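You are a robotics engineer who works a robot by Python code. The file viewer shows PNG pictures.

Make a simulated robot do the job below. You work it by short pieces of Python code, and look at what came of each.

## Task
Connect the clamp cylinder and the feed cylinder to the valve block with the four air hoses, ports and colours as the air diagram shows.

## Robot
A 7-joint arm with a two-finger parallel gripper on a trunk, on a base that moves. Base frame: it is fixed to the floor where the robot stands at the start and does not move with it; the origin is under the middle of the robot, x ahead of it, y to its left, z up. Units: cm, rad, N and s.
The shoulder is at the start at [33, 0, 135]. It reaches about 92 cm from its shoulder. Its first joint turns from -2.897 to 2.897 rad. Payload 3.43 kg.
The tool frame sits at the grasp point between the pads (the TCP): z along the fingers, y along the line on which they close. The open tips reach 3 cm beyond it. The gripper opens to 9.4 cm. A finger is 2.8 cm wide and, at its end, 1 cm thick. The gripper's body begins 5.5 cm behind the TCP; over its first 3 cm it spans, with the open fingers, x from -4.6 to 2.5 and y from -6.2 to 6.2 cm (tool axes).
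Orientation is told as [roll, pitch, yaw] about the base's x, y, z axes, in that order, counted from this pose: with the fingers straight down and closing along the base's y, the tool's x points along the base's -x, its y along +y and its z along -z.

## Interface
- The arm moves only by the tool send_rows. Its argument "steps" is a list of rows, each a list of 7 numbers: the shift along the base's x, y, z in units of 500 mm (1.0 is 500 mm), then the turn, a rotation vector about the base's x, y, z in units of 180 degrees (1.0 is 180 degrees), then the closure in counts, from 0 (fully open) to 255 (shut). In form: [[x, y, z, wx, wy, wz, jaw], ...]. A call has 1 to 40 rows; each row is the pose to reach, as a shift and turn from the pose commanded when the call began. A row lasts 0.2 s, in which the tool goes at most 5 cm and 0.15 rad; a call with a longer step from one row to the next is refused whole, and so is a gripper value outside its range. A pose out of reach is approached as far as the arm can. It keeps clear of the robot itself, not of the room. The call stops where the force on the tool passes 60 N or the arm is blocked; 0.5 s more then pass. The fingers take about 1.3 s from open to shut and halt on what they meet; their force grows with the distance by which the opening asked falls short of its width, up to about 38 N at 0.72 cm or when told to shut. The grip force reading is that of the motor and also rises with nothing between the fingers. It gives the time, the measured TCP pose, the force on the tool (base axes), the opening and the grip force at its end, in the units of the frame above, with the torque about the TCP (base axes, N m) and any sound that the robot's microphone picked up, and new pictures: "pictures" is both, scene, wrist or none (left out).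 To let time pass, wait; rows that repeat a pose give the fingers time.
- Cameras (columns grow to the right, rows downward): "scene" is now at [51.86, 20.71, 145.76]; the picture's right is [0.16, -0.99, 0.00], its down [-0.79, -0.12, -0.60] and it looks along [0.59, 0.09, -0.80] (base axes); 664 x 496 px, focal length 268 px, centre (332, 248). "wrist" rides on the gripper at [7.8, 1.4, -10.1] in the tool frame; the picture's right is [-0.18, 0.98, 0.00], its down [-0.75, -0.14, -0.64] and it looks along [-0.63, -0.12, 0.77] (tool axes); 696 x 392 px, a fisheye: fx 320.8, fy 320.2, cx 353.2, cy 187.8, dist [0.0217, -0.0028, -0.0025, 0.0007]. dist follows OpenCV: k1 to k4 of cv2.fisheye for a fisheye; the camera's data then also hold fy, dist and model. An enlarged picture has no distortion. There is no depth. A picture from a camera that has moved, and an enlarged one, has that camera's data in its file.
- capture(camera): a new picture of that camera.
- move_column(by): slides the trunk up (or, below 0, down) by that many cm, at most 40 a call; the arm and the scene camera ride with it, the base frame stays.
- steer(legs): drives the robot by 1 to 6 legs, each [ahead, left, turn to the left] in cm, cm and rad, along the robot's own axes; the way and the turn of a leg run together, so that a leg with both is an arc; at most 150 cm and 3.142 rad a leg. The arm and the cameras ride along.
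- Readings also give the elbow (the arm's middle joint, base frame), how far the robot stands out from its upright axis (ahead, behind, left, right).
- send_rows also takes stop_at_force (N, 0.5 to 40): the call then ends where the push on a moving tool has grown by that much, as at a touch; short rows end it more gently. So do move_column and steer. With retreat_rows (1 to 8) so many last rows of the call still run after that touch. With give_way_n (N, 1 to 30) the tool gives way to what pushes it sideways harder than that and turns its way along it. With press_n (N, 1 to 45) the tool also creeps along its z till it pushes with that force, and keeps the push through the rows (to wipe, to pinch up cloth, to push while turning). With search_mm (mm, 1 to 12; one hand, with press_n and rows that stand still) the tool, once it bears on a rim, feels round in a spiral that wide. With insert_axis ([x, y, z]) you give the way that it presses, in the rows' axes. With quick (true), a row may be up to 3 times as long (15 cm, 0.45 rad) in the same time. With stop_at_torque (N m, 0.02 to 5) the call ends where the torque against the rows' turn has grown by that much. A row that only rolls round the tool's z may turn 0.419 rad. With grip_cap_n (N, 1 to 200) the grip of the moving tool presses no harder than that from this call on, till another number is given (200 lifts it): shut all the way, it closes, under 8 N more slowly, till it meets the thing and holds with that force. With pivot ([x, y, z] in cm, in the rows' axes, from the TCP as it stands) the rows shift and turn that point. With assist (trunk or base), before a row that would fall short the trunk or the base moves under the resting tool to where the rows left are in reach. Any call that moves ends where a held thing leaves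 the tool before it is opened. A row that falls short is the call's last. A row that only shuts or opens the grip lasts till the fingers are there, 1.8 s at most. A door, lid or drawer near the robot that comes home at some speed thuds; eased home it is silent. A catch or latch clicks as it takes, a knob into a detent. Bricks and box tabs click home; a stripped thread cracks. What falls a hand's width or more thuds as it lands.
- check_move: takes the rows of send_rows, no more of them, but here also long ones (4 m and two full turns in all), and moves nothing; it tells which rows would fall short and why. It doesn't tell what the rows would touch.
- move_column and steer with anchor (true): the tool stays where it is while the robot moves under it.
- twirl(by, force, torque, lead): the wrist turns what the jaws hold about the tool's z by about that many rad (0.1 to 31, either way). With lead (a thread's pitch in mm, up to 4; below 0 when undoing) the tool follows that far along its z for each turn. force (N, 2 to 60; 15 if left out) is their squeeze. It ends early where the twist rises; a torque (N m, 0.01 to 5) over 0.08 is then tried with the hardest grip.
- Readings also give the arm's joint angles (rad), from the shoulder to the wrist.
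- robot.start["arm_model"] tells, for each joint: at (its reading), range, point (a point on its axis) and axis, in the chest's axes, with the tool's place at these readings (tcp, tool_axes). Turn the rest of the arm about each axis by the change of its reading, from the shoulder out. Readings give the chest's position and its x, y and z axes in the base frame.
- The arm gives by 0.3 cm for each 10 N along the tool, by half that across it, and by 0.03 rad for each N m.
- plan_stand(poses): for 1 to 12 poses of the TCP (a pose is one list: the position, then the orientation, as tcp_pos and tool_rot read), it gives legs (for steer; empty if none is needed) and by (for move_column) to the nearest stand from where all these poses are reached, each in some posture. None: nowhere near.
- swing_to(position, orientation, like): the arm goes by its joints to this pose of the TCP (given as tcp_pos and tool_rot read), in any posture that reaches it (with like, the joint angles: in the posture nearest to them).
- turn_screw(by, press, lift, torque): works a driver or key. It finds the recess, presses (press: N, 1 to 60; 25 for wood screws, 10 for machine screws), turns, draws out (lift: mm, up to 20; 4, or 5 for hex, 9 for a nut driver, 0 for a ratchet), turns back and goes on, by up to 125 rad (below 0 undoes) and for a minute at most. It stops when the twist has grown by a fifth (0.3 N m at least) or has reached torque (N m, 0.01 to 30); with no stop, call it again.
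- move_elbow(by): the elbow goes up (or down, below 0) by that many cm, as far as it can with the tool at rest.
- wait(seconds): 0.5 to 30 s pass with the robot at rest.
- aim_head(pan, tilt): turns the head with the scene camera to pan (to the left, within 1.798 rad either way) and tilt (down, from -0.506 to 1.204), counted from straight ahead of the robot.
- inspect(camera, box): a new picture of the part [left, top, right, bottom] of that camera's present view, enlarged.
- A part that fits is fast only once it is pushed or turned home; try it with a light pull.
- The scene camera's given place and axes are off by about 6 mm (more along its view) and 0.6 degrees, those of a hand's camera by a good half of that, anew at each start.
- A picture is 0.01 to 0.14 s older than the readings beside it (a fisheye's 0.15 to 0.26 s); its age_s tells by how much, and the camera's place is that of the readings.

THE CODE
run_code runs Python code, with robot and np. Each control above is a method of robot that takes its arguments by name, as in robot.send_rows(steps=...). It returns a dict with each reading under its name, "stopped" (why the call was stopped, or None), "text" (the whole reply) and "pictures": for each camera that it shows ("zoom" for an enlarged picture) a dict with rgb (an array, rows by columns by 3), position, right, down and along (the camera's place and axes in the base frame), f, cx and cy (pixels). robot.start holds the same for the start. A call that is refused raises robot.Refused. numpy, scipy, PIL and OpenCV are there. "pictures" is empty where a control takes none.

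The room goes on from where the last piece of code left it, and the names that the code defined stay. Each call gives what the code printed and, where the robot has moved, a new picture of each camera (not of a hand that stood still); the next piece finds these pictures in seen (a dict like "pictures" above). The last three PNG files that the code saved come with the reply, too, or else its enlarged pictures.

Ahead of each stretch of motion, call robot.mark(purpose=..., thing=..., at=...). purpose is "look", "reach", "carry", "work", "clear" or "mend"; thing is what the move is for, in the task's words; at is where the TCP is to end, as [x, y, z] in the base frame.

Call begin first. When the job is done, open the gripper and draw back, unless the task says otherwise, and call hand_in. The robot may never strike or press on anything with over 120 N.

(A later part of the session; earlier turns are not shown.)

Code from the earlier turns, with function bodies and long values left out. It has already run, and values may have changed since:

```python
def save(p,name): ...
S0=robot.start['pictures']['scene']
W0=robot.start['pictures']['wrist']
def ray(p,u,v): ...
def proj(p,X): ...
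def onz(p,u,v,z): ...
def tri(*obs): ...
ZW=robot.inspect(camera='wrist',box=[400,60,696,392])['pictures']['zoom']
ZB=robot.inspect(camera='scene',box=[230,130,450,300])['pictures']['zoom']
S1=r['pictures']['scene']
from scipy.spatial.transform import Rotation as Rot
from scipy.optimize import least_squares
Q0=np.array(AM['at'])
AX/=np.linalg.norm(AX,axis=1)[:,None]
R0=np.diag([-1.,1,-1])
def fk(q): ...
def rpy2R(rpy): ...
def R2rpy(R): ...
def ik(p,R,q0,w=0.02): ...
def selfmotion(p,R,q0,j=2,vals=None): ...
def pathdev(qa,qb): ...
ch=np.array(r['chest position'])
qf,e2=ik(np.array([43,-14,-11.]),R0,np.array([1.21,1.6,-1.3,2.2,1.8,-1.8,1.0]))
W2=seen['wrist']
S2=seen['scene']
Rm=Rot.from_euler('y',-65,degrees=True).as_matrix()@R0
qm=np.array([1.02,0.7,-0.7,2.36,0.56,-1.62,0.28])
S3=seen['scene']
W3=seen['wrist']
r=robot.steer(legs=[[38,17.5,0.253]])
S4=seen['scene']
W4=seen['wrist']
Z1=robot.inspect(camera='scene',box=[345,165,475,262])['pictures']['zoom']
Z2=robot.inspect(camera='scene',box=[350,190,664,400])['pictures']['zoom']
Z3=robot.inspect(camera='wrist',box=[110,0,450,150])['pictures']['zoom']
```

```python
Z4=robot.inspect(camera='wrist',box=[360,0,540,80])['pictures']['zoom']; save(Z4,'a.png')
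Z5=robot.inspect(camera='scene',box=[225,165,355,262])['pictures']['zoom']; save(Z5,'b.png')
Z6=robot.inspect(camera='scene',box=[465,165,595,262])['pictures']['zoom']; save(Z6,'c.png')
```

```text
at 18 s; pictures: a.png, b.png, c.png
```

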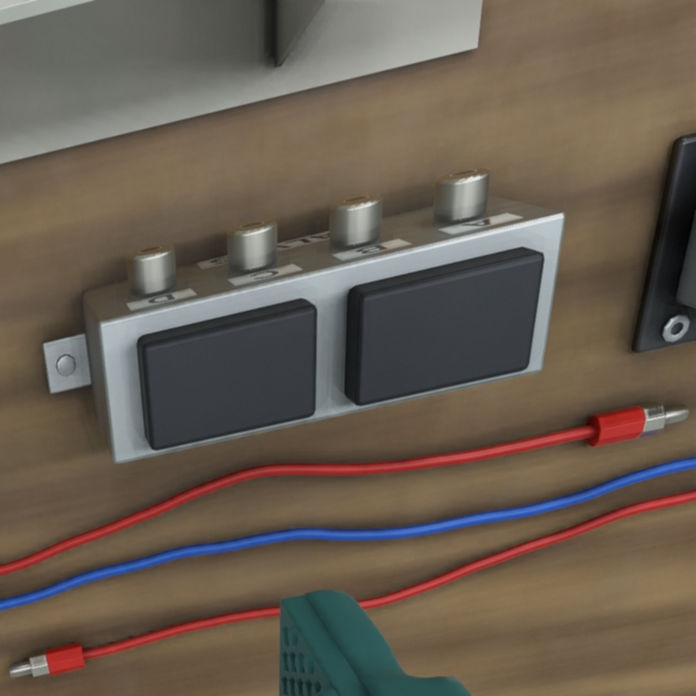

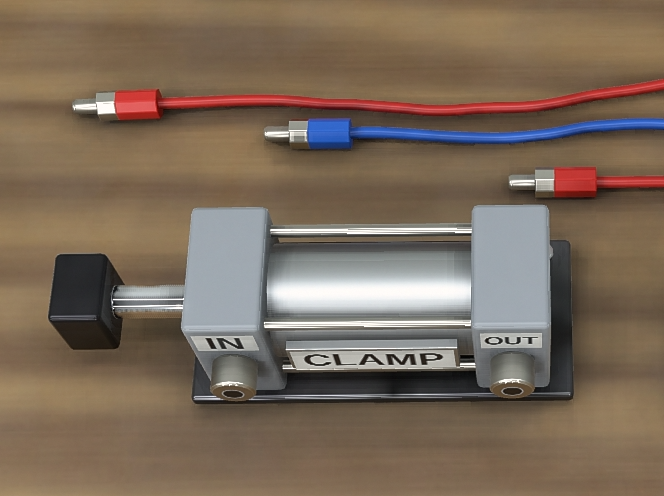

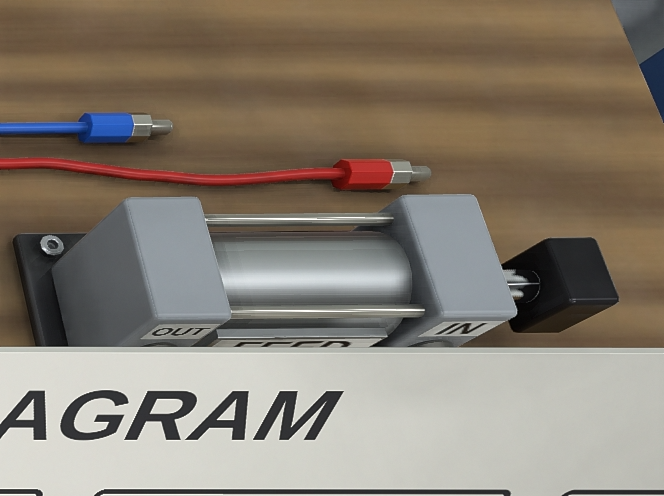

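```python
TH=0.25; O=np.array([58.1,84.8,0.])
def setT(th):
    global RT,TH
    TH=th; RT=Rot.from_euler('z',th).as_matrix()
setT(0.25)
def T(X): return RT.T@(np.array(X,float)-O)
def B(X): return RT@np.array(X,float)+O
def tt(n,*obs):
    X,e=tri(*obs); print(n,T(X),e); return T(X)
tt('A face',(Z1,196,387),(Z4,462,175))
tt('valve top FL',(Z1,143,323),(Z4,565,214))
tt('valve top FR',(Z1,564,318),(Z4,101,323))
tt('valve top BL',(Z1,136,210),(Z4,542,370))
tt('valve top BR',(Z1,541,207),(Z4,115,463))
tt('sol top BR',(Z1,528,202),(Z4,152,448))
tt('red far R tip',(Z1,577,60),(Z4,10,671))
tt('red near L tip',(Z5,509,182),(Z4,688,413))
tt('red near R tip',(Z6,431,173),(Z3,337,461))
tt('blue R tip',(Z6,173,126),(Z3,449,462))
tt('foot rear L',(Z2,52,178),(Z4,478,48))
tt('board top R',(S4,667,233),(Z3,101,262))
tt('feed top FR',(Z6,516,315),(Z3,307,366))
tt('feed top BL',(Z6,126,198),(Z3,498,399))
tt('clamp in',(Z5,233,393),(S0,179.5,206.3))
tt('clamp out',(Z5,513,391),(S0,225.7,203.5))
for n,p,u,v in [('FL',S4,157,427),('BL',S4,210,145),('BR',S4,575,142),('board bl',Z2,63,351),('board br',Z2,463,351),('foot rl',Z2,52,178),('foot rr',Z3,318,274),('foot rl',Z4,478,48),('prop1',Z3,397,240),('prop2',Z4,279,66),('blue front L tip',Z2,43,395),('blue front R tip',Z2,639,391)]:
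    print(n,T(onz(p,u,v,85.2)))
print('board tl',T(onz(Z2,109,118,112)))
print('shoulder',T(r['chest position']),'tcp',T(r['tcp_pos']),'cam',T(S4['position']))
```

```text
A face [ 38.82 -48.36  89.25] [0.13, 0.13]
valve top FL [ 40.47 -45.45  92.78] [0.09, 0.09]
valve top FR [ 40.66 -64.4   93.07] [0.23, 0.23]
valve top BL [ 46.22 -45.43  93.  ] [0.11, 0.11]
valve top BR [ 46.5  -64.36  92.97] [0.26, 0.26]
sol top BR [ 45.59 -62.83  94.92] [0.22, 0.22]
red far R tip [ 59.72 -71.33  86.15] [0.28, 0.28]
red near L tip [ 52.05 -34.    85.79] [0.06, 0.06]
red near R tip [ 53.23 -95.63  85.2 ] [0.48, 0.48]
blue R tip [ 55.75 -82.09  85.76] [0.35, 0.35]
foot rear L [ 34.88 -46.61  84.98] [0.17, 0.17]
board top R [ 31.31 -90.21 109.61] [0.21, 0.21]
feed top FR [ 41.15 -90.65  92.28] [0.3, 0.3]
feed top BL [ 47.15 -73.8   92.81] [0.37, 0.37]
clamp in [ 38.01 -21.63  90.55] [0.17, 0.17]
clamp out [ 38.28 -34.6   90.16] [0.22, 0.22]
FL [-0.47 -0.37 85.2 ]
BL [71.62  0.54 85.2 ]
BR [  72.5  -109.32   85.2 ]
board bl [ 15.35 -46.65  85.2 ]
board br [ 15.25 -89.1   85.2 ]
foot rl [ 34.64 -46.64  85.2 ]
foot rr [ 35.24 -88.87  85.2 ]
foot rl [ 35.02 -46.61  85.2 ]
prop1 [ 34.1  -80.49  85.2 ]
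prop2 [ 34.03 -55.03  85.2 ]
blue front L tip [ 11.07 -44.3   85.2 ]
blue front R tip [  11.3  -106.08   85.2 ]
board tl [ 30.36 -46.49 112.  ]
shoulder [ -3.29 -55.49 140.  ] tcp [ 39.76 -69.39 129.55] cam [ 13.7  -35.93 149.05]
at 18 s; pictures: none, as the robot has not moved
```

```python
import time
Z7=robot.inspect(camera='scene',box=[362,350,406,383])['pictures']['zoom']; save(Z7,'a.png'); print(Z7['f'])
Z8=robot.inspect(camera='scene',box=[305,215,349,248])['pictures']['zoom']; save(Z8,'b.png')
def Rt(yaw,tilt=0): # tool rotation in bench frame; tilt>0: fingers lean toward the tool's -x (forward)
    return Rot.from_euler('z',yaw,degrees=True).as_matrix()@Rot.from_euler('y',-tilt,degrees=True).as_matrix()@R0
def chest(r): return np.array(r['chest position']), np.array(r['chest axes']).T
def toC(r,pT,RTool):
    c,A=chest(r); return A.T@(B(pT)-c), A.T@RT@RTool
def armT(r,q):
    c,A=chest(r); a,b,P=fk(q); return np.array([T(c+A@x) for x in P])
qn=np.array(r['joint angles'])
for p,yaw in (([11.1,-47.2,88.2],90),([11.1,-47.2,98],90),([20,-18,100],45),([35,-34.6,92],0)):
    pc,Rc=toC(r,p,Rt(yaw)); print(p)
    q1,e=ik(pc,Rc,qn); 
    for qq,e in selfmotion(pc,Rc,q1,2,[-1.0,-1.3,-1.6,-1.9,-2.2]): print('  ',qq,round(e,2),armT(r,qq)[3])
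```

```text
4029.3
[11.1, -47.2, 88.2]
   [ 0.99 -0.83 -0.9   2.14 -0.69 -1.64 -1.84] 4.72 [-14.94 -32.18 113.35]
   [ 1.   -0.64 -1.12  2.02 -0.69 -1.92 -1.64] 9.91 [-11.58 -36.18 109.22]
   [ 1.09 -0.47 -1.38  1.82 -0.63 -2.01 -1.42] 14.33 [ -7.42 -39.57 106.57]
   [ 1.    0.61 -2.12  2.17  0.87 -2.01 -0.13] 13.6 [ 10.03 -70.31 108.53]
   [ 1.    0.82 -2.36  2.3   0.79 -1.75  0.04] 9.07 [ 12.44 -75.48 112.79]
[11.1, -47.2, 98]
   [ 0.82  0.89 -1.47  2.57  1.68 -2.01  0.26] 24.73 [ 19.08 -74.25 116.87]
   [ 0.85  0.89 -1.67  2.57  1.51 -2.01  0.24] 19.6 [ 18.25 -74.6  116.38]
   [ 0.89  0.88 -1.86  2.57  1.31 -2.01  0.22] 14.67 [ 16.92 -74.9  115.46]
   [ 0.95  0.85 -2.06  2.57  1.09 -2.01  0.19] 10.12 [ 14.76 -75.3  114.13]
   [ 1.02  0.87 -2.28  2.57  0.85 -1.91  0.17] 6.21 [ 13.05 -76.86 114.23]
[20, -18, 100]
   [-0.31  0.33 -1.01  1.94  0.31 -2.01  0.66] 2.39 [  8.86 -48.29 105.53]
   [-0.12  0.51 -1.31  1.97  0.56 -2.01  0.88] 1.0 [ 15.   -49.67 108.08]
   [-0.01  0.78 -1.6   2.02  0.82 -1.86  1.14] 0.0 [ 22.5  -51.43 113.44]
   [-0.05  1.21 -1.9   2.05  1.1  -1.47  1.4 ] 0.0 [ 30.69 -50.25 125.67]
   [-0.23  1.6  -2.2   2.06  1.27 -1.01  1.57] 0.0 [ 32.23 -44.31 139.01]
[35, -34.6, 92]
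   [ 0.19  0.27 -1.    1.78  0.24 -1.92  0.88] 0.0 [  8.74 -54.59 104.76]
   [ 0.4   0.36 -1.3   1.81  0.36 -1.89  1.  ] 0.0 [ 10.93 -57.6  105.64]
   [ 0.53  0.56 -1.6   1.85  0.57 -1.79  1.21] 0.0 [ 15.4  -62.24 108.5 ]
   [ 0.51  0.93 -1.9   1.89  0.86 -1.51  1.51] 0.0 [ 23.66 -66.65 116.84]
   [ 0.34  1.33 -2.2   1.92  1.09 -1.09  1.78] 0.0 [ 31.21 -64.42 129.15]
at 18 s; pictures: a.png, b.png
```

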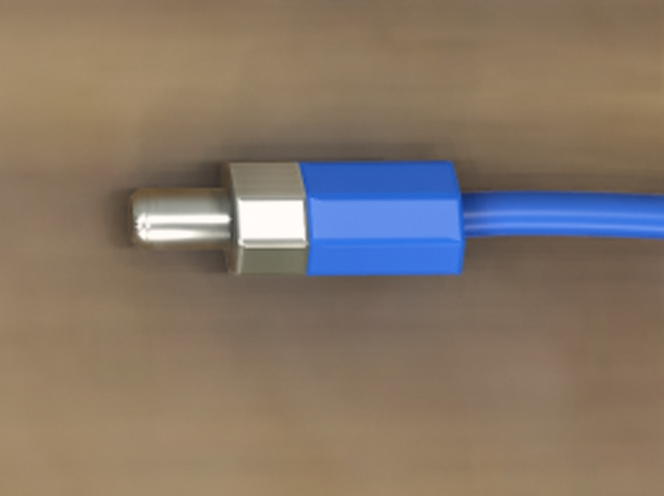

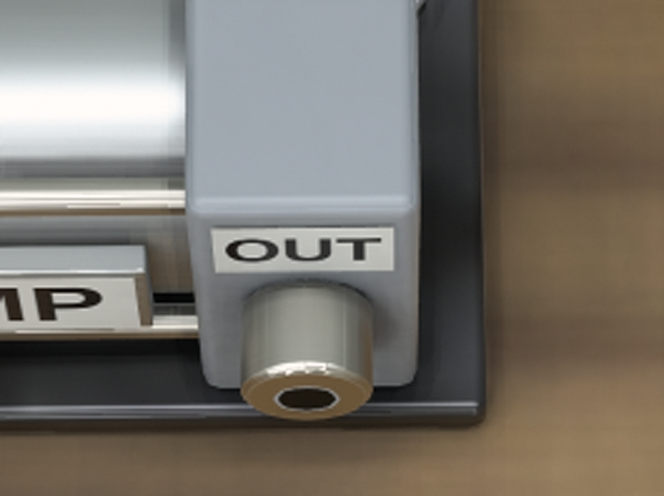

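```python
Z9=robot.inspect(camera='scene',box=[544,0,664,130])['pictures']['zoom']; save(Z9,'a.png')
def fake(u,v,z=140,th=0):
    return {'chest position':B([u,v,z]),'chest axes':(RT@Rot.from_euler('z',th).as_matrix()).T}
for sh in ((-20,-50,135),(-24,-45,135)):
  rr=fake(*sh); print('shoulder',sh)
  for p,R in (([11.1,-47.2,88.2],Rt(90)),([11.1,-47.2,98],Rt(90)),([20,-18,100],Rt(45)),([35,-34.6,92],Rt(0)),([29,-68,108],Rt(90)@Rot.from_euler('y',0).as_matrix())):
    pc,Rc=toC(rr,p,R); print(p)
    q1,e=ik(pc,Rc,np.array([0.8,1.2,-1.6,2.0,1.3,-1.6,0.5])); 
    for qq,e in selfmotion(pc,Rc,q1,2,[-1.4,-1.7,-2.0]): print('  ',qq,round(e,2),armT(rr,qq)[3])
```

```text
shoulder (-20, -50, 135)
[11.1, -47.2, 88.2]
   [ 1.46 -0.44 -1.39  2.03 -0.46 -1.93 -1.82] 0.69 [-18.01 -34.57 101.15]
   [ 1.6  -0.29 -1.66  1.94 -0.36 -2.01 -1.64] 3.66 [-15.99 -39.2   99.57]
   [ 1.47  0.41 -2.02  2.17  0.44 -2.   -0.81] 1.89 [-15.31 -62.71 100.3 ]
[11.1, -47.2, 98]
   [ 1.13  0.73 -1.57  2.31  1.12 -2.01 -0.48] 8.58 [ -5.99 -70.77 107.43]
   [ 1.18  0.78 -1.76  2.4   0.97 -2.01 -0.39] 3.49 [ -7.   -72.18 108.04]
   [ 1.17  1.03 -2.    2.48  0.92 -1.76 -0.21] 0.0 [ -4.91 -77.28 114.6 ]
[20, -18, 100]
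   [ 0.12  0.92 -1.4   1.83  0.96 -1.86  0.77] 0.0 [ 10.12 -50.02 113.09]
   [ 0.16  1.24 -1.7   1.86  1.22 -1.55  0.94] 0.0 [ 15.08 -51.98 122.64]
   [ 0.08  1.59 -2.    1.87  1.46 -1.16  1.03] 0.0 [ 17.24 -49.5  134.16]
[35, -34.6, 92]
   [ 0.36  0.92 -1.4   1.44  0.9  -1.62  1.  ] 0.0 [  9.21 -57.2  113.04]
   [ 0.4   1.14 -1.7   1.47  1.15 -1.41  1.13] 0.0 [ 12.35 -59.58 119.23]
   [ 0.34  1.39 -2.    1.49  1.41 -1.13  1.22] 0.0 [ 15.28 -58.85 126.95]
[29, -68, 108]
   [ 1.14  1.16 -1.4   1.88  1.22 -1.85 -0.91] 0.0 [ -2.45 -79.64 120.81]
   [ 1.17  1.51 -1.7   1.9   1.47 -1.47 -0.83] 0.0 [ -2.01 -82.52 132.23]
   [ 1.07  1.84 -2.    1.9   1.71 -1.09 -0.84] 0.0 [  0.36 -80.09 143.33]
shoulder (-24, -45, 135)
[11.1, -47.2, 88.2]
   [ 1.31 -0.05 -1.4   2.02 -0.05 -2.01 -1.5 ] 0.13 [-20.71 -43.04  97.94]
   [ 1.69 -0.14 -1.7   1.99 -0.16 -2.01 -1.63] 0.25 [-19.64 -39.64  98.39]
   [ 1.82  0.08 -2.    2.05  0.08 -2.01 -1.35] 0.14 [-21.09 -47.34  97.93]
[11.1, -47.2, 98]
   [ 1.22  0.64 -1.51  2.21  0.94 -2.01 -0.75] 6.29 [-12.71 -64.71 105.47]
   [ 1.28  0.73 -1.72  2.32  0.86 -2.01 -0.62] 1.32 [-13.39 -67.3  107.11]
   [ 1.18  1.26 -2.    2.38  1.05 -1.52 -0.29] 0.0 [ -7.56 -75.82 122.04]
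[20, -18, 100]
   [ 0.24  0.93 -1.4   1.82  0.97 -1.85  0.65] 0.0 [  6.12 -48.57 113.39]
   [ 0.28  1.25 -1.7   1.84  1.23 -1.54  0.81] 0.0 [ 10.69 -51.04 122.85]
   [ 0.19  1.59 -2.    1.85  1.46 -1.15  0.89] 0.0 [ 13.05 -48.83 134.19]
[35, -34.6, 92]
   [ 0.39  0.99 -1.4   1.29  0.97 -1.56  0.86] 0.0 [  6.36 -53.33 115.1 ]
   [ 0.41  1.18 -1.7   1.32  1.22 -1.36  0.97] 0.0 [  8.77 -55.33 120.61]
   [ 0.36  1.4  -2.    1.34  1.49 -1.12  1.03] 0.0 [ 11.13 -54.62 127.18]
[29, -68, 108]
   [ 1.09  1.24 -1.4   1.64  1.25 -1.76 -1.08] 0.0 [ -4.42 -74.59 123.63]
   [ 1.11  1.52 -1.7   1.65  1.51 -1.45 -1.02] 0.0 [ -4.12 -76.44 132.81]
   [ 1.03  1.79 -2.    1.65  1.78 -1.14 -1.04] 0.0 [ -2.15 -74.45 141.67]
at 18 s; pictures: a.png
```

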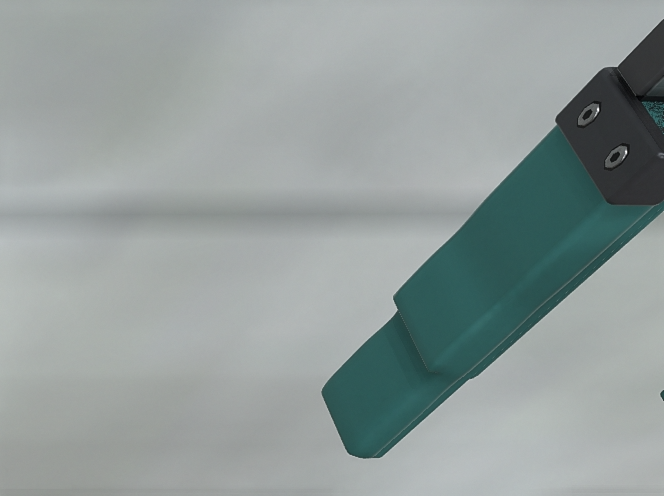

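```python
from scipy.spatial.transform import Slerp
from scipy.interpolate import PchipInterpolator
ST={'r':r,'jaw':0}
def upd(res):
    ST['r']=res; return res
def pose(res=None):
    res=res or ST['r']; return T(res['tcp_pos']), RT.T@rpy2R(res['tool_rot'])
def ypr(R): # yaw, tilt, roll (deg) in the bench frame
    e=Rot.from_matrix(R@R0.T).as_euler('xyz',degrees=True); return np.array([e[2],-e[1],e[0]])
def show(res=None):
    res=res or ST['r']; p,R=pose(res)
    print('tcp',p,'ypr',ypr(R),'F',RT.T@np.array(res['ft_force']),'M',RT.T@np.array(res['wrist_torque']),'w',res['gripper_width'],res['grip_force'],'\n  q',np.array(res['joint angles']),'elbow',T(res['elbow']),'sh',T(res['chest position']),'stopped',res['stopped'])
    extra=[l for l in res['text'].split('\n') if not l.startswith(('time_s','tcp_pos','tool_rot','ft_force','wrist_torque','gripper_width','grip_force','joint angles','elbow','trunk travel','robot x','stands out','chest','head pan','at '))]
    if extra: print('  ',extra)
def mkpath(wps,start=None,vmax=3.6,wmax=0.125,blend=4.0,nmin=2,ramp=2.5):
    """wps: list of (p,R,jaw). smooth path -> list of (p,R,jaw)"""
    p0,Rs=start or pose(); P=[np.array(p0,float)]+[np.array(w[0],float) for w in wps]; Rr=[Rs]+[w[1] for w in wps]; J=[ST['jaw']]+[w[2] for w in wps]
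    RR=Rot.from_matrix(np.array(Rr)); c=[0]
    for i in range(1,len(P)): c.append(c[-1]+max(np.linalg.norm(P[i]-P[i-1])/vmax,(RR[i]*RR[i-1].inv()).magnitude()/wmax,0.3))
    c=np.array(c); fp=PchipInterpolator(c,np.array(P),axis=0); fj=PchipInterpolator(c,np.array(J,float)); sl=Slerp(c,RR)
    ss=np.linspace(0,c[-1],400); PP=fp(ss); RS=sl(ss)
    d=np.maximum(np.linalg.norm(np.diff(PP,axis=0),axis=1)/vmax,(RS[1:]*RS[:-1].inv()).magnitude()/wmax)+1e-6; L=np.r_[0,np.cumsum(d)]
    n=max(nmin,int(np.ceil(L[-1]+ramp)))
    t=(np.arange(n)+0.5); v=np.minimum(1,np.minimum(t,n-t)/ramp); s=np.cumsum(v)/v.sum()*L[-1]; s=np.interp(s,L,ss)
    return [(fp(x),sl(min(x,c[-1])).as_matrix(),float(fj(x))) for x in s]
def torows(path,start=None):
    p0,Rs=start or pose()
    return [[*map(float,RT@(p-p0)/50),*map(float,RT@Rot.from_matrix(R@Rs.T).as_rotvec()/np.pi),int(round(min(255,max(0,j))))] for p,R,j in path]
def run(path,**kw):
    assert len(path)<=40,len(path)
    res=upd(robot.send_rows(steps=torows(path),**kw)); ST['jaw']=path[-1][2]; return res
def go(wps,mk={},**kw): return run(mkpath(wps,**mk),**kw)
def jawfor(w): return 255*(1-w/9.4)
def mark(purpose,thing,p): robot.mark(purpose=purpose,thing=thing,at=[round(float(x),1) for x in B(p)])
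# clearance model
STAND=np.array([0.,0.])
def standpts(off=None):
    off=STAND if off is None else off; pts=[]
    for s in np.linspace(0,1,21):
        for v in np.linspace(-46.5,-89.2,29): pts.append([15.3+15.5*s,v,85+26.5*s])
    for v in (-55,-80.5):
        for s in np.linspace(0,1,12): pts.append([34-7*s,v,85+20*s])
    return np.array(pts)+[off[0],off[1],0]
def segd(P,a,b):
    d=b-a; t=np.clip((P-a)@d/(d@d),0,1); return np.linalg.norm(P-a-np.outer(t,d),axis=1).min()
def boxd(P,p,R,lo,hi):
    L=(P-p)@R; return np.linalg.norm(np.maximum(0,np.maximum(np.array(lo)-L,L-np.array(hi))),axis=1).min()
def clearance(rr,q,off=None,P=None):
    P=standpts(off) if P is None else P; c,A=chest(rr); a,b,pts=fk(q); X=np.array([T(c+A@x) for x in pts]); tcp=T(c+A@a); R=RT.T@A@b
    qq=q.copy(); 
    # end of the forearm: foot of J6's axis on J5's axis
    Rr=np.eye(3)
    for i in range(4): Rr=Rr@Rot.from_rotvec(AX[i]*(q[i]-Q0[i])).as_matrix()
    ax5=RT.T@A@Rr@AX[4]; we=X[4]+ax5*((X[5]-X[4])@ax5)
    return dict(upper=segd(P,X[1],X[3])-6.5,elbow=np.linalg.norm(P-X[3],axis=1).min()-8.5,fore=min(segd(P,X[3],X[4]),segd(P,X[4],we))-5.5,wrist=min(segd(P,we,X[5]),segd(P,X[5]-R[:,2]*2,X[5]+R[:,2]*10))-5.5,
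      hand=min(boxd(P,tcp,R,[-5,-7.5,-13],[3.5,7.5,-5.5]),boxd(P,tcp,R,[3,-1.5,-14],[10.5,4.2,-8])))
def simpath(rr,path,q,j3=None,off=None,verbose=True,every=3):
    worst={}; q=np.array(q,float)
    for i,(p,R,j) in enumerate(path):
        pc,Rc=toC(rr,p,R)
        if j3 is None: q,e=ik(pc,Rc,q)
        else: (q,e),=selfmotion(pc,Rc,q,2,[j3])
        cl=clearance(rr,q,off)
        for k,v in cl.items(): worst[k]=min(worst.get(k,99),round(float(v),1))
        if verbose and (i%every==0 or i==len(path)-1): print(i,p,q,round(e,2),'elb',armT(rr,q)[3],{k:round(float(v),1) for k,v in cl.items() if v<8})
    print('worst',worst); return q
for sh in ((-25,-46,132),(-25,-46,126)):
    rr=fake(*sh); st=(np.array([43.1+sh[0],-13.9+sh[1],sh[2]-10.5]),Rt(0))
    pth=mkpath([([12,-48,104],Rt(85),150),([11.1,-47.2,88.2],Rt(90),150),([12,-44,96],Rt(88),255),([19,-19,99],Rt(55),255),([32,-34.6,92.5],Rt(0),255)],start=st)
    print(sh,len(pth)); simpath(rr,pth,qn,every=5)
```

```text
(-25, -46, 132) 37
0 [ 17.95 -59.58 121.49] [ 1.23  1.62 -1.3   2.14  1.76 -1.76  0.92] 0.0 elb [ -9.16 -79.61 134.96] {}
5 [ 14.98 -53.25 117.83] [ 1.17  1.55 -1.35  2.32  1.71 -1.75  0.56] 0.0 elb [ -7.26 -78.78 132.02] {}
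10 [ 12.67 -48.89 108.62] [ 1.13  1.41 -1.59  2.43  1.45 -1.67  0.07] 0.0 elb [ -6.13 -77.6  126.17] {}
15 [ 11.34 -47.61  93.63] [ 1.14  1.24 -2.01  2.32  1.03 -1.5  -0.26] 0.0 elb [ -7.52 -75.99 118.45] {'wrist': 7.6, 'hand': 4.0}
20 [ 12.79 -40.36  96.98] [ 0.93  1.22 -1.87  2.31  1.11 -1.6  -0.01] 0.0 elb [ -1.7  -71.53 118.11] {'hand': 5.3}
25 [ 16.61 -22.94  98.78] [ 0.41  1.17 -1.64  2.02  1.17 -1.68  0.48] 0.0 elb [  7.64 -56.07 117.14] {}
30 [ 24.09 -21.54  97.49] [ 0.29  1.14 -1.53  1.7   1.14 -1.66  0.86] 0.0 elb [  8.34 -52.07 116.54] {}
35 [ 31.73 -33.97  92.7 ] [ 0.45  1.08 -1.51  1.48  1.07 -1.58  1.  ] 0.0 elb [  6.13 -56.84 114.65] {'fore': 6.2, 'wrist': 7.1, 'hand': 5.0}
36 [ 32.  -34.6  92.5] [ 0.46  1.08 -1.51  1.47  1.07 -1.58  1.  ] 0.0 elb [  6.03 -57.04 114.61] {'fore': 5.8, 'wrist': 6.5, 'hand': 4.5}
worst {'upper': 15.4, 'elbow': 13.4, 'fore': 5.8, 'wrist': 5.7, 'hand': 2.2}
(-25, -46, 126) 37
0 [ 17.95 -59.58 115.5 ] [ 1.23  1.62 -1.3   2.14  1.76 -1.76  0.92] 0.0 elb [ -9.16 -79.61 128.96] {}
5 [ 14.98 -53.25 113.33] [ 1.17  1.57 -1.31  2.31  1.75 -1.76  0.56] 0.0 elb [ -7.15 -78.71 126.91] {}
10 [ 12.67 -48.89 107.33] [ 1.12  1.46 -1.45  2.43  1.59 -1.73  0.09] 0.0 elb [ -5.58 -77.62 122.52] {}
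15 [ 11.33 -47.6   93.63] [ 1.14  1.28 -1.85  2.41  1.17 -1.6  -0.24] 0.0 elb [ -7.13 -76.62 114.53] {'wrist': 7.6, 'hand': 4.1}
20 [ 12.79 -40.36  96.98] [ 0.92  1.29 -1.72  2.38  1.27 -1.68  0.03] 0.0 elb [ -0.6  -71.98 115.14] {'hand': 5.3}
25 [ 16.61 -22.94  98.78] [ 0.4   1.28 -1.56  2.07  1.32 -1.72  0.53] 0.0 elb [  9.2  -56.34 115.45] {}
30 [ 24.09 -21.54  97.49] [ 0.3   1.26 -1.5   1.77  1.28 -1.7   0.92] 0.0 elb [  9.91 -52.74 114.89] {}
35 [ 31.73 -33.97  92.7 ] [ 0.47  1.19 -1.51  1.58  1.19 -1.63  1.07] 0.0 elb [  7.48 -58.35 112.58] {'fore': 5.2, 'wrist': 7.1, 'hand': 5.0}
36 [ 32.  -34.6  92.5] [ 0.48  1.19 -1.51  1.57  1.19 -1.63  1.07] 0.0 elb [  7.36 -58.59 112.51] {'fore': 4.8, 'wrist': 6.5, 'hand': 4.5}
worst {'upper': 13.2, 'elbow': 11.2, 'fore': 4.8, 'wrist': 5.7, 'hand': 2.2}
at 18 s; pictures: none, as the robot has not moved
```

```python
mark('reach','front blue hose, left plug',[11.1,-47.2,101])
upd(robot.steer(legs=[[-22,10,0]])); S5=ST['r']['pictures']['scene']; W5=robot.capture(camera='wrist')['pictures']['wrist']
upd(robot.move_column(by=-6)); show()
res=go([([11.1,-47.2,101],Rt(90),jawfor(4.5))],pictures='both'); show()
```

```text
tcp [ 18.32 -59.52 123.55] ypr [0.17 0.11 0.17] F [-0.53 -0.07  0.  ] M [0.02 0.01 0.  ] w 9.4 0.0 
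  q [ 1.23  1.62 -1.31  2.14  1.76 -1.76  0.93] elbow [ -9.15 -79.15 137.01] sh [-25.   -45.53 134.26] stopped None
tcp [ 10.93 -47.06 101.02] ypr [89.73 -0.23 -0.06] F [0.15 0.58 0.4 ] M [ 0.   -0.02  0.  ] w 4.56 0.1 
  q [ 1.13  1.34 -1.91  2.41  1.16 -1.53 -0.24] elbow [ -6.19 -76.53 124.69] sh [-24.91 -45.64 134.29] stopped None
   ["joints allow a turn about the tool's z of: [3.491, -2.967]"]
at 26 s; pictures: scene, wrist
```

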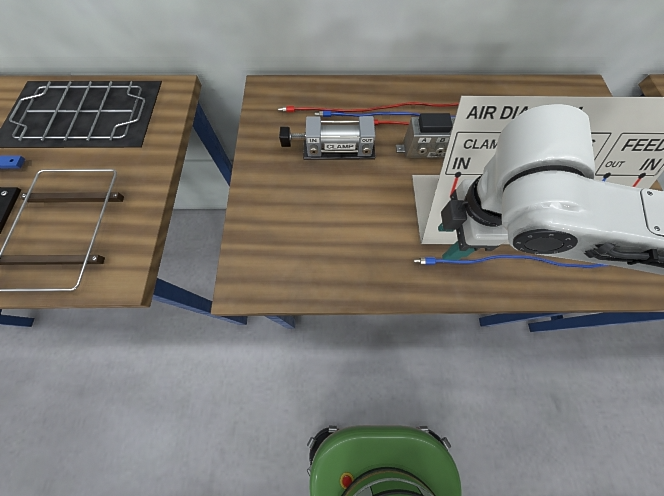

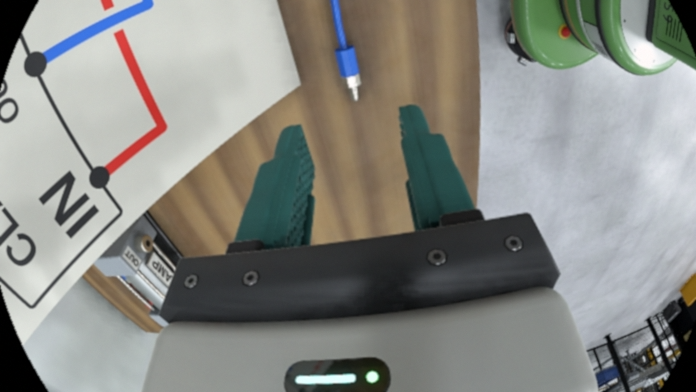

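```python
def zoom(cam,box,name=None):
    z=robot.inspect(camera=cam,box=[int(round(x)) for x in box])['pictures']['zoom']; z['r']=ST['r']; z['cam']=cam
    if name: save(z,name)
    return z
W6=res['pictures']['wrist']; S6=res['pictures']['scene']; r6=res
A1=zoom('wrist',[270,25,430,160],'a.png')
A2=zoom('scene',[400,215,500,290],'b.png')
print({k:v for k,v in A1.items() if k not in('rgb','r')})
```

```text
{'position': array([ 80.79,  33.9 , 111.14]), 'right': array([-1.  , -0.06, -0.  ]), 'down': array([-0.05,  0.77,  0.64]), 'along': array([-0.04,  0.64, -0.77]), 'f': 1252.3, 'cx': 362.4, 'cy': 757.4, 'age_s': 0.204, 'cam': 'wrist'}
at 26 s; pictures: a.png, b.png
```

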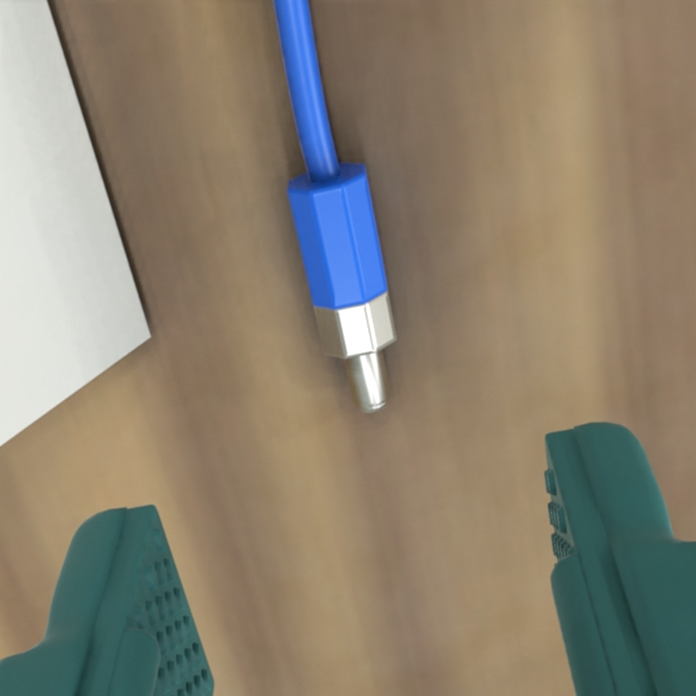

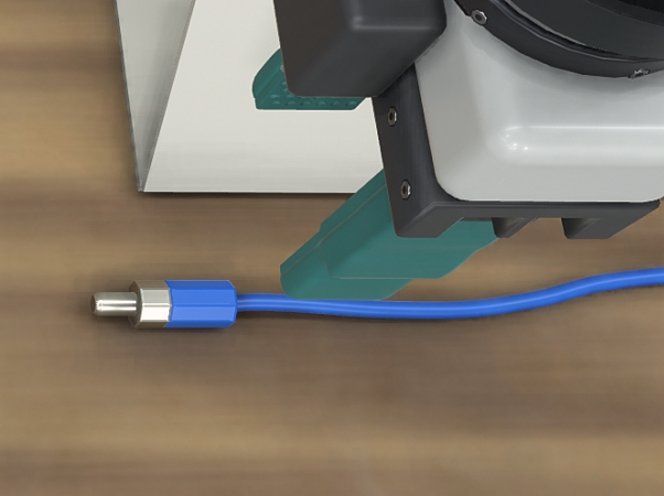

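```python
def tag(p,cam,stand): p['cam']=cam; p['stand']=stand; return p
for p in (ZW,W0,W2,W3): tag(p,'wrist',0)
for p in (ZB,S0,S1,S2,S3): tag(p,'scene',0)
for p in (Z3,Z4,W4): tag(p,'wrist',1)
for p in (Z1,Z2,Z5,Z6,Z7,Z8,S4): tag(p,'scene',1)
for p in (A1,W6,W5): tag(p,'wrist',2)
for p in (A2,S5,S6): tag(p,'scene',2)
A3=tag(zoom('scene',[295,105,385,172],'a.png'),'scene',2)
A4=tag(zoom('wrist',[10,30,190,260],'b.png'),'wrist',2)
A5=tag(zoom('scene',[390,100,500,200],'c.png'),'scene',2)
```

```text
at 26 s; pictures: a.png, b.png, c.png
```

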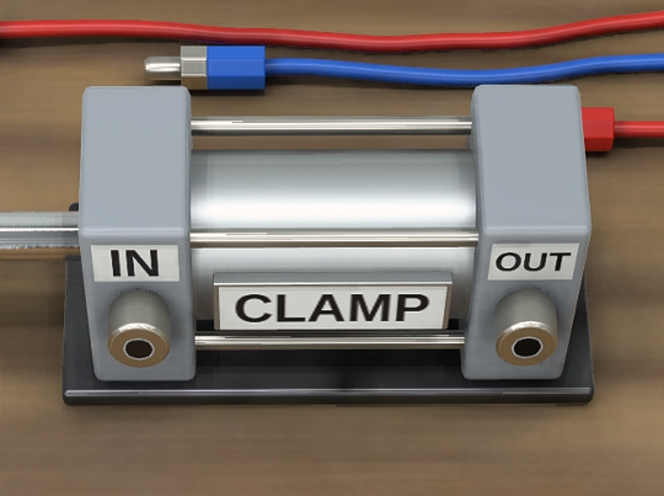

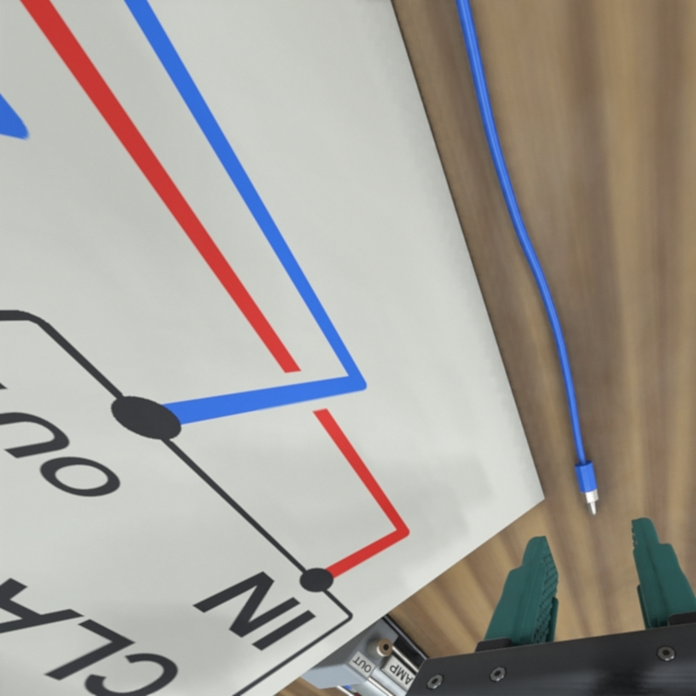

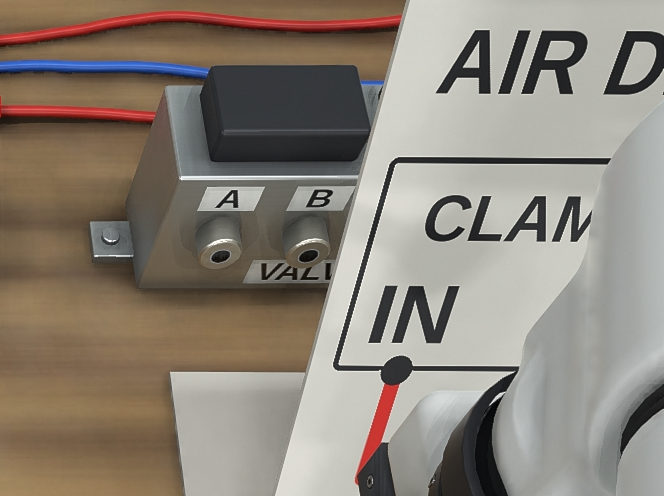

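```python
A6=tag(zoom('wrist',[125,222,185,282],'a.png'),'wrist',2)
ZA=dict(S0); 
OBS={
'b2tip':[(ZW,667,40),(ZB,81,464),(Z7,132,216),(A1,373,405),(A2,92,304)],
'boardbl':[(ZW,620,77),(ZB,111,420),(Z2,63,351),(A1,151,336),(A2,144,192)],
'dotCO':[(ZW,629,207),(ZB,208,229),(Z2,202,243.5),(A4,146,417)],
'dotCI':[(ZB,124,233),(Z2,124,243.5),(A4,317,580),(A5,396,370)],
'dotD':[(ZW,475,240),(ZB,403,216),(Z2,387,243.5),(Z3,412,15)],
'dotFO':[(ZW,430,249),(ZB,474,211),(Z2,455,243.5),(Z3,309,46)],
'dotFI':[(ZW,381,259),(Z2,532,243.5),(Z3,199,80)],
'vFL':[(Z1,143,323),(Z4,565,214),(A5,178,178)],
'vFR':[(Z1,564,318),(Z4,101,323)],
'vBL':[(Z1,136,210),(Z4,542,370),(A5,165,86)],
'vBR':[(Z1,541,207),(Z4,115,463)],
'r1R':[(Z1,577,60),(Z4,10,671)],
'r2L':[(Z5,509,182),(Z4,688,413)],
'r2R':[(Z6,431,173),(Z3,337,461)],
'b1R':[(Z6,173,126),(Z3,449,462)],
'b1L':[(Z5,264,134),(A3,145,68)],
'footRL':[(Z2,52,178),(Z4,478,48),(A5,170,372)],
'CI':[(Z5,233,393),(A3,138,349)],
'CO':[(Z8,307,398),(A3,525,347),(A4,384.5,648)],
'A':[(Z1,196,387),(A5,219,257),(Z4,462,175)],
}
CAL={'scene':np.zeros(6),'wrist':np.zeros(6)}; SOFF={}
def corr(p,cal=None,soff=None):
    cal=CAL if cal is None else cal; soff=SOFF if soff is None else soff
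    c=cal[p['cam']]; M=np.array([p['right'],p['down'],p['along']]).T; q={k:v for k,v in p.items() if k!='rgb'}
    pos=p['position']+M@c[3:]; M=M@Rot.from_rotvec(c[:3]).as_matrix()
    s=soff.get(p.get('stand'))
    if s is not None:
        Rz=Rot.from_euler('z',s[2]).as_matrix(); C=B([20,-55,0]); pos=Rz@(pos-C)+C+[s[0],s[1],0]; M=Rz@M
    q['position']=pos; q['right'],q['down'],q['along']=M.T; return q
def ba(OBS,ref,stands,extra=None,ssig=(0.3,0.3,0.003)):
    names=list(OBS); X0=np.array([tri(*[(corr(p),u,v) for p,u,v in OBS[n]])[0] for n in names]); st=[s for s in stands if s!=ref]
    def unpack(x): return {'scene':x[:6],'wrist':x[6:12]},{s:x[12+3*i:15+3*i] for i,s in enumerate(st)},x[12+3*len(st):].reshape(-1,3)
    def f(x):
        cal,so,X=unpack(x); out=[x[:3]/0.008,x[3:6]/0.6,x[6:9]/0.005,x[9:12]/0.3]+[so[s]/np.array(ssig) for s in st]; cache={}
        for n,Xi in zip(names,X):
            for p,u,v in OBS[n]:
                if id(p) not in cache: cache[id(p)]=corr(p,cal,so)
                q=cache[id(p)]; o,d=ray(q,u,v); dist=np.linalg.norm(Xi-o); sig=np.hypot(dist*np.hypot(1.2/p['f'],0.0008),0.03)
                out.append(np.cross(Xi-o,d)/sig)
        if extra: out.append(extra(cal,dict(zip(names,X))))
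        return np.concatenate(out)
    s=least_squares(f,np.r_[CAL['scene'],CAL['wrist'],np.zeros(3*len(st)),X0.ravel()],loss='soft_l1',x_scale='jac'); cal,so,X=unpack(s.x)
    CAL.update(cal); SOFF.clear(); SOFF.update(so); sd=np.sqrt(np.diag(np.linalg.inv(s.jac.T@s.jac)))
    for k in cal: print(k,'rot deg',np.degrees(cal[k][:3]),'t',cal[k][3:])
    print('sd',np.degrees(sd[:3]),sd[3:6],np.degrees(sd[6:9]),sd[9:12]); print({k:np.r_[v[:2],np.degrees(v[2])] for k,v in so.items()})
    for n,Xi in zip(names,X): print(n,T(Xi),[round(float(np.linalg.norm(np.cross(Xi-ray(corr(p),u,v)[0],ray(corr(p),u,v)[1]))),2) for p,u,v in OBS[n]])
    return {n:T(Xi) for n,Xi in zip(names,X)}
PT=ba(OBS,2,[0,1,2])
def totool(p,res):
    q=dict(p); R=rpy2R(res['tool_rot']); q['position']=R.T@(p['position']-np.array(res['tcp_pos']))
    for k in('right','down','along'): q[k]=R.T@p[k]
    return q
for c in (A1,corr(A1)):
    q=totool(c,r6); print(q['position'],onz(q,155,505,3.0),onz(q,546,434,3.0))
```

```text
scene rot deg [ 0.05 -0.08 -0.5 ] t [ 0.03 -0.01  0.1 ]
wrist rot deg [0.16 0.3  0.27] t [-0.14 -0.12 -0.17]
sd [0.2  0.25 0.23] [0.27 0.26 0.29] [0.2  0.2  0.19] [0.14 0.2  0.26]
{0: array([-0.03,  0.03, -0.01]), 1: array([-0.09,  0.08,  0.  ])}
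b2tip [ 11.22 -44.27  86.27] [0.04, 0.06, 0.03, 0.01, 0.01]
boardbl [ 15.39 -46.51  86.14] [0.09, 0.05, 0.05, 0.01, 0.01]
dotCO [ 23.81 -56.53 100.63] [0.09, 0.04, 0.02, 0.03]
dotCI [ 23.77 -49.8  100.68] [0.04, 0.01, 0.02, 0.0]
dotD [ 23.96 -72.45 100.59] [0.26, 0.02, 0.03, 0.03]
dotFO [ 23.99 -78.32 100.63] [0.09, 0.05, 0.04, 0.01]
dotFI [ 24.03 -85.02 100.51] [0.07, 0.01, 0.01]
vFL [ 40.16 -45.2   93.35] [0.02, 0.04, 0.02]
vFR [ 40.43 -63.99  93.61] [0.0, 0.0]
vBL [ 45.91 -45.12  93.44] [0.0, 0.02, 0.02]
vBR [ 46.26 -63.94  93.39] [0.02, 0.02]
r1R [ 59.48 -70.83  86.47] [0.01, 0.01]
r2L [ 51.63 -33.75  86.34] [0.01, 0.01]
r2R [ 52.67 -94.44  86.33] [0.05, 0.12]
b1R [ 55.42 -81.41  86.36] [0.0, 0.0]
b1L [ 54.35 -20.69  86.51] [0.04, 0.03]
footRL [ 34.61 -46.38  85.82] [0.07, 0.02, 0.01]
CI [ 37.98 -21.22  90.03] [0.01, 0.01]
CO [ 38.16 -34.2   90.1 ] [0.02, 0.04, 0.17]
A [ 38.53 -48.08  89.87] [0.01, 0.0, 0.01]
[  7.92   1.49 -10.09] [ 1.36 -2.2   3.  ] [1.42 2.37 3.  ]
[  8.14   1.39 -10.14] [ 1.6 -2.2  3. ] [1.63 2.37 3.  ]
at 26 s; pictures: a.png
```

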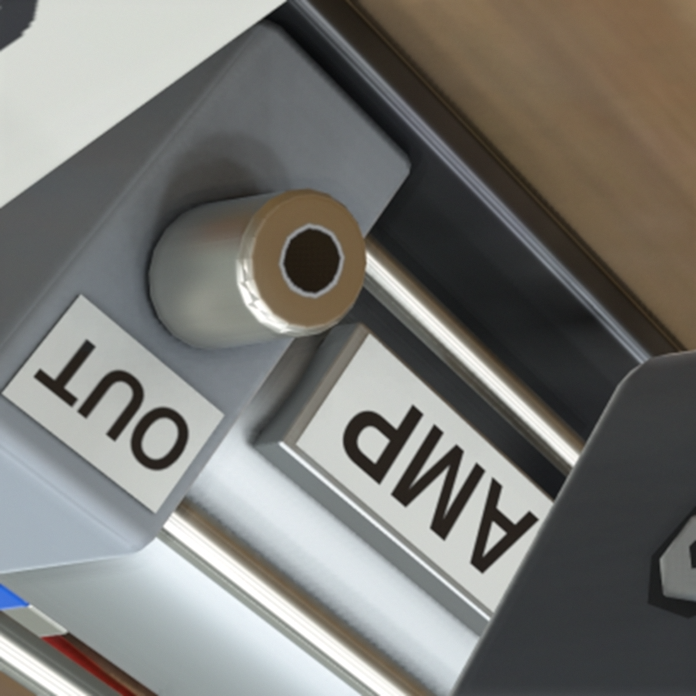

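```python
OBS['CO'][2]=(A6,312,261)
ZP=86.3
def plug(p,tip,rear,z=None):
    z=ZP if z is None else z; c=corr(p); a=T(onz(c,*tip,z)); b=T(onz(c,*rear,z)); d=(a-b)/np.linalg.norm(a-b)
    print('tip',a,'rear',b,'len',round(np.linalg.norm(a-b),2),'yaw',round(np.degrees(np.arctan2(d[1],d[0])),1)); return a,d
a,d=plug(A1,(373,405),(326,180)); plug(Z7,(132,216),(462,216)); plug(A2,(92,304),(233,303))
g=a-3.35*d; yaw=np.degrees(np.arctan2(d[1],d[0])); print(g,yaw)
mark('reach','front blue hose, left plug',[g[0],g[1],88.7])
go([([g[0],g[1],90.0],Rt(90),jawfor(3.2))]); show()
p,R=pose()
run([(np.array([g[0],g[1],z]),Rt(90),ST['jaw']) for z in (89.6,89.3,89.05,88.85,88.7,88.55,88.4)],stop_at_force=3,pictures='wrist'); show()
```

```text
tip [ 11.22 -44.28  86.3 ] rear [ 11.27 -48.79  86.3 ] len 4.51 yaw 90.7
tip [ 11.24 -44.29  86.3 ] rear [ 11.27 -49.    86.3 ] len 4.71 yaw 90.4
tip [ 11.22 -44.25  86.3 ] rear [ 11.3  -49.02  86.3 ] len 4.77 yaw 91.0
[ 11.26 -47.63  86.3 ] 90.67205005033435
tcp [ 11.22 -47.7   90.05] ypr [90.24 -0.    0.17] F [-0.19  0.87  0.1 ] M [ 0.02 -0.   -0.01] w 3.21 0.0 
  q [ 1.14  1.2  -2.14  2.21  0.93 -1.38 -0.33] elbow [ -8.14 -74.99 119.07] sh [-24.98 -45.57 134.12] stopped None
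   ["joints allow a turn about the tool's z of: [4.014, -2.967]"]
tcp [ 11.27 -47.69  89.06] ypr [90.24  0.06 -0.11] F [-0.15 -0.17  1.8 ] M [-0.03  0.03 -0.01] w 3.27 0.0 
  q [ 1.14  1.19 -2.16  2.19  0.9  -1.37 -0.33] elbow [ -7.93 -74.61 118.54] sh [-24.98 -45.57 134.12] stopped stopped in row 6: the force on the tool changed by as much as was asked; the commanded pose now lies on the row's line, as far along as the tool got
   ["joints allow a turn about the tool's z of: [4.014, -2.967]", "stopped in row 6: the force on the tool changed by as much as was asked; the commanded pose now lies on the row's line, as far along as the tool got"]
at 29 s; pictures: scene, wrist
```

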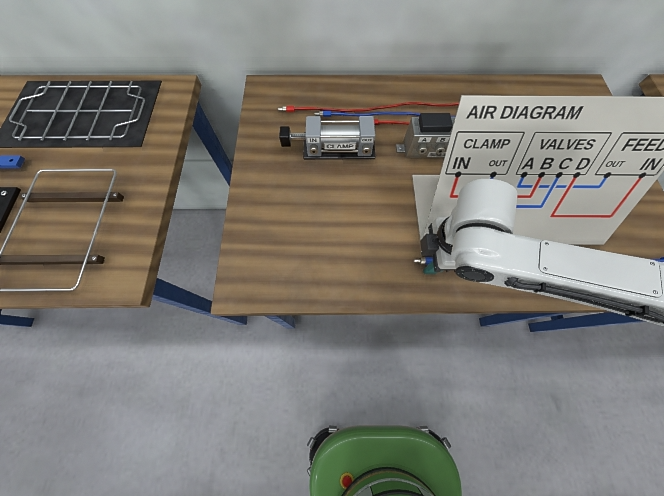

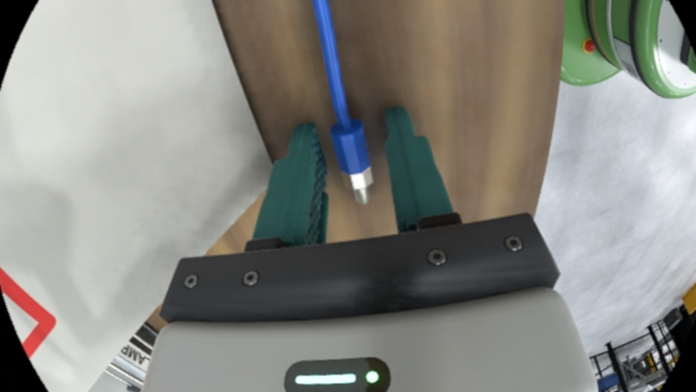

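```python
A7=tag(zoom('wrist',[290,100,420,215],'a.png'),'wrist',2); r7=ST['r']
p,R=pose()
run([(p+[0,0,0.07],R,255),(p+[0,0,0.07],R,255)]); show()
A8=tag(zoom('wrist',[290,100,420,215],'b.png'),'wrist',2); r8=ST['r']
A9=tag(zoom('scene',[405,235,465,280],'c.png'),'scene',2)
```

```text
tcp [ 11.14 -47.64  89.04] ypr [90.24  0.06 -0.11] F [-0.14  0.24  0.6 ] M [-0.01 -0.02  0.03] w 1.35 37.8 
  q [ 1.14  1.19 -2.16  2.2   0.9  -1.37 -0.33] elbow [ -7.93 -74.61 118.54] sh [-24.97 -45.57 134.12] stopped None
   ["joints allow a turn about the tool's z of: [4.014, -2.967]"]
at 31 s; pictures: scene, wrist, a.png, b.png, c.png
```

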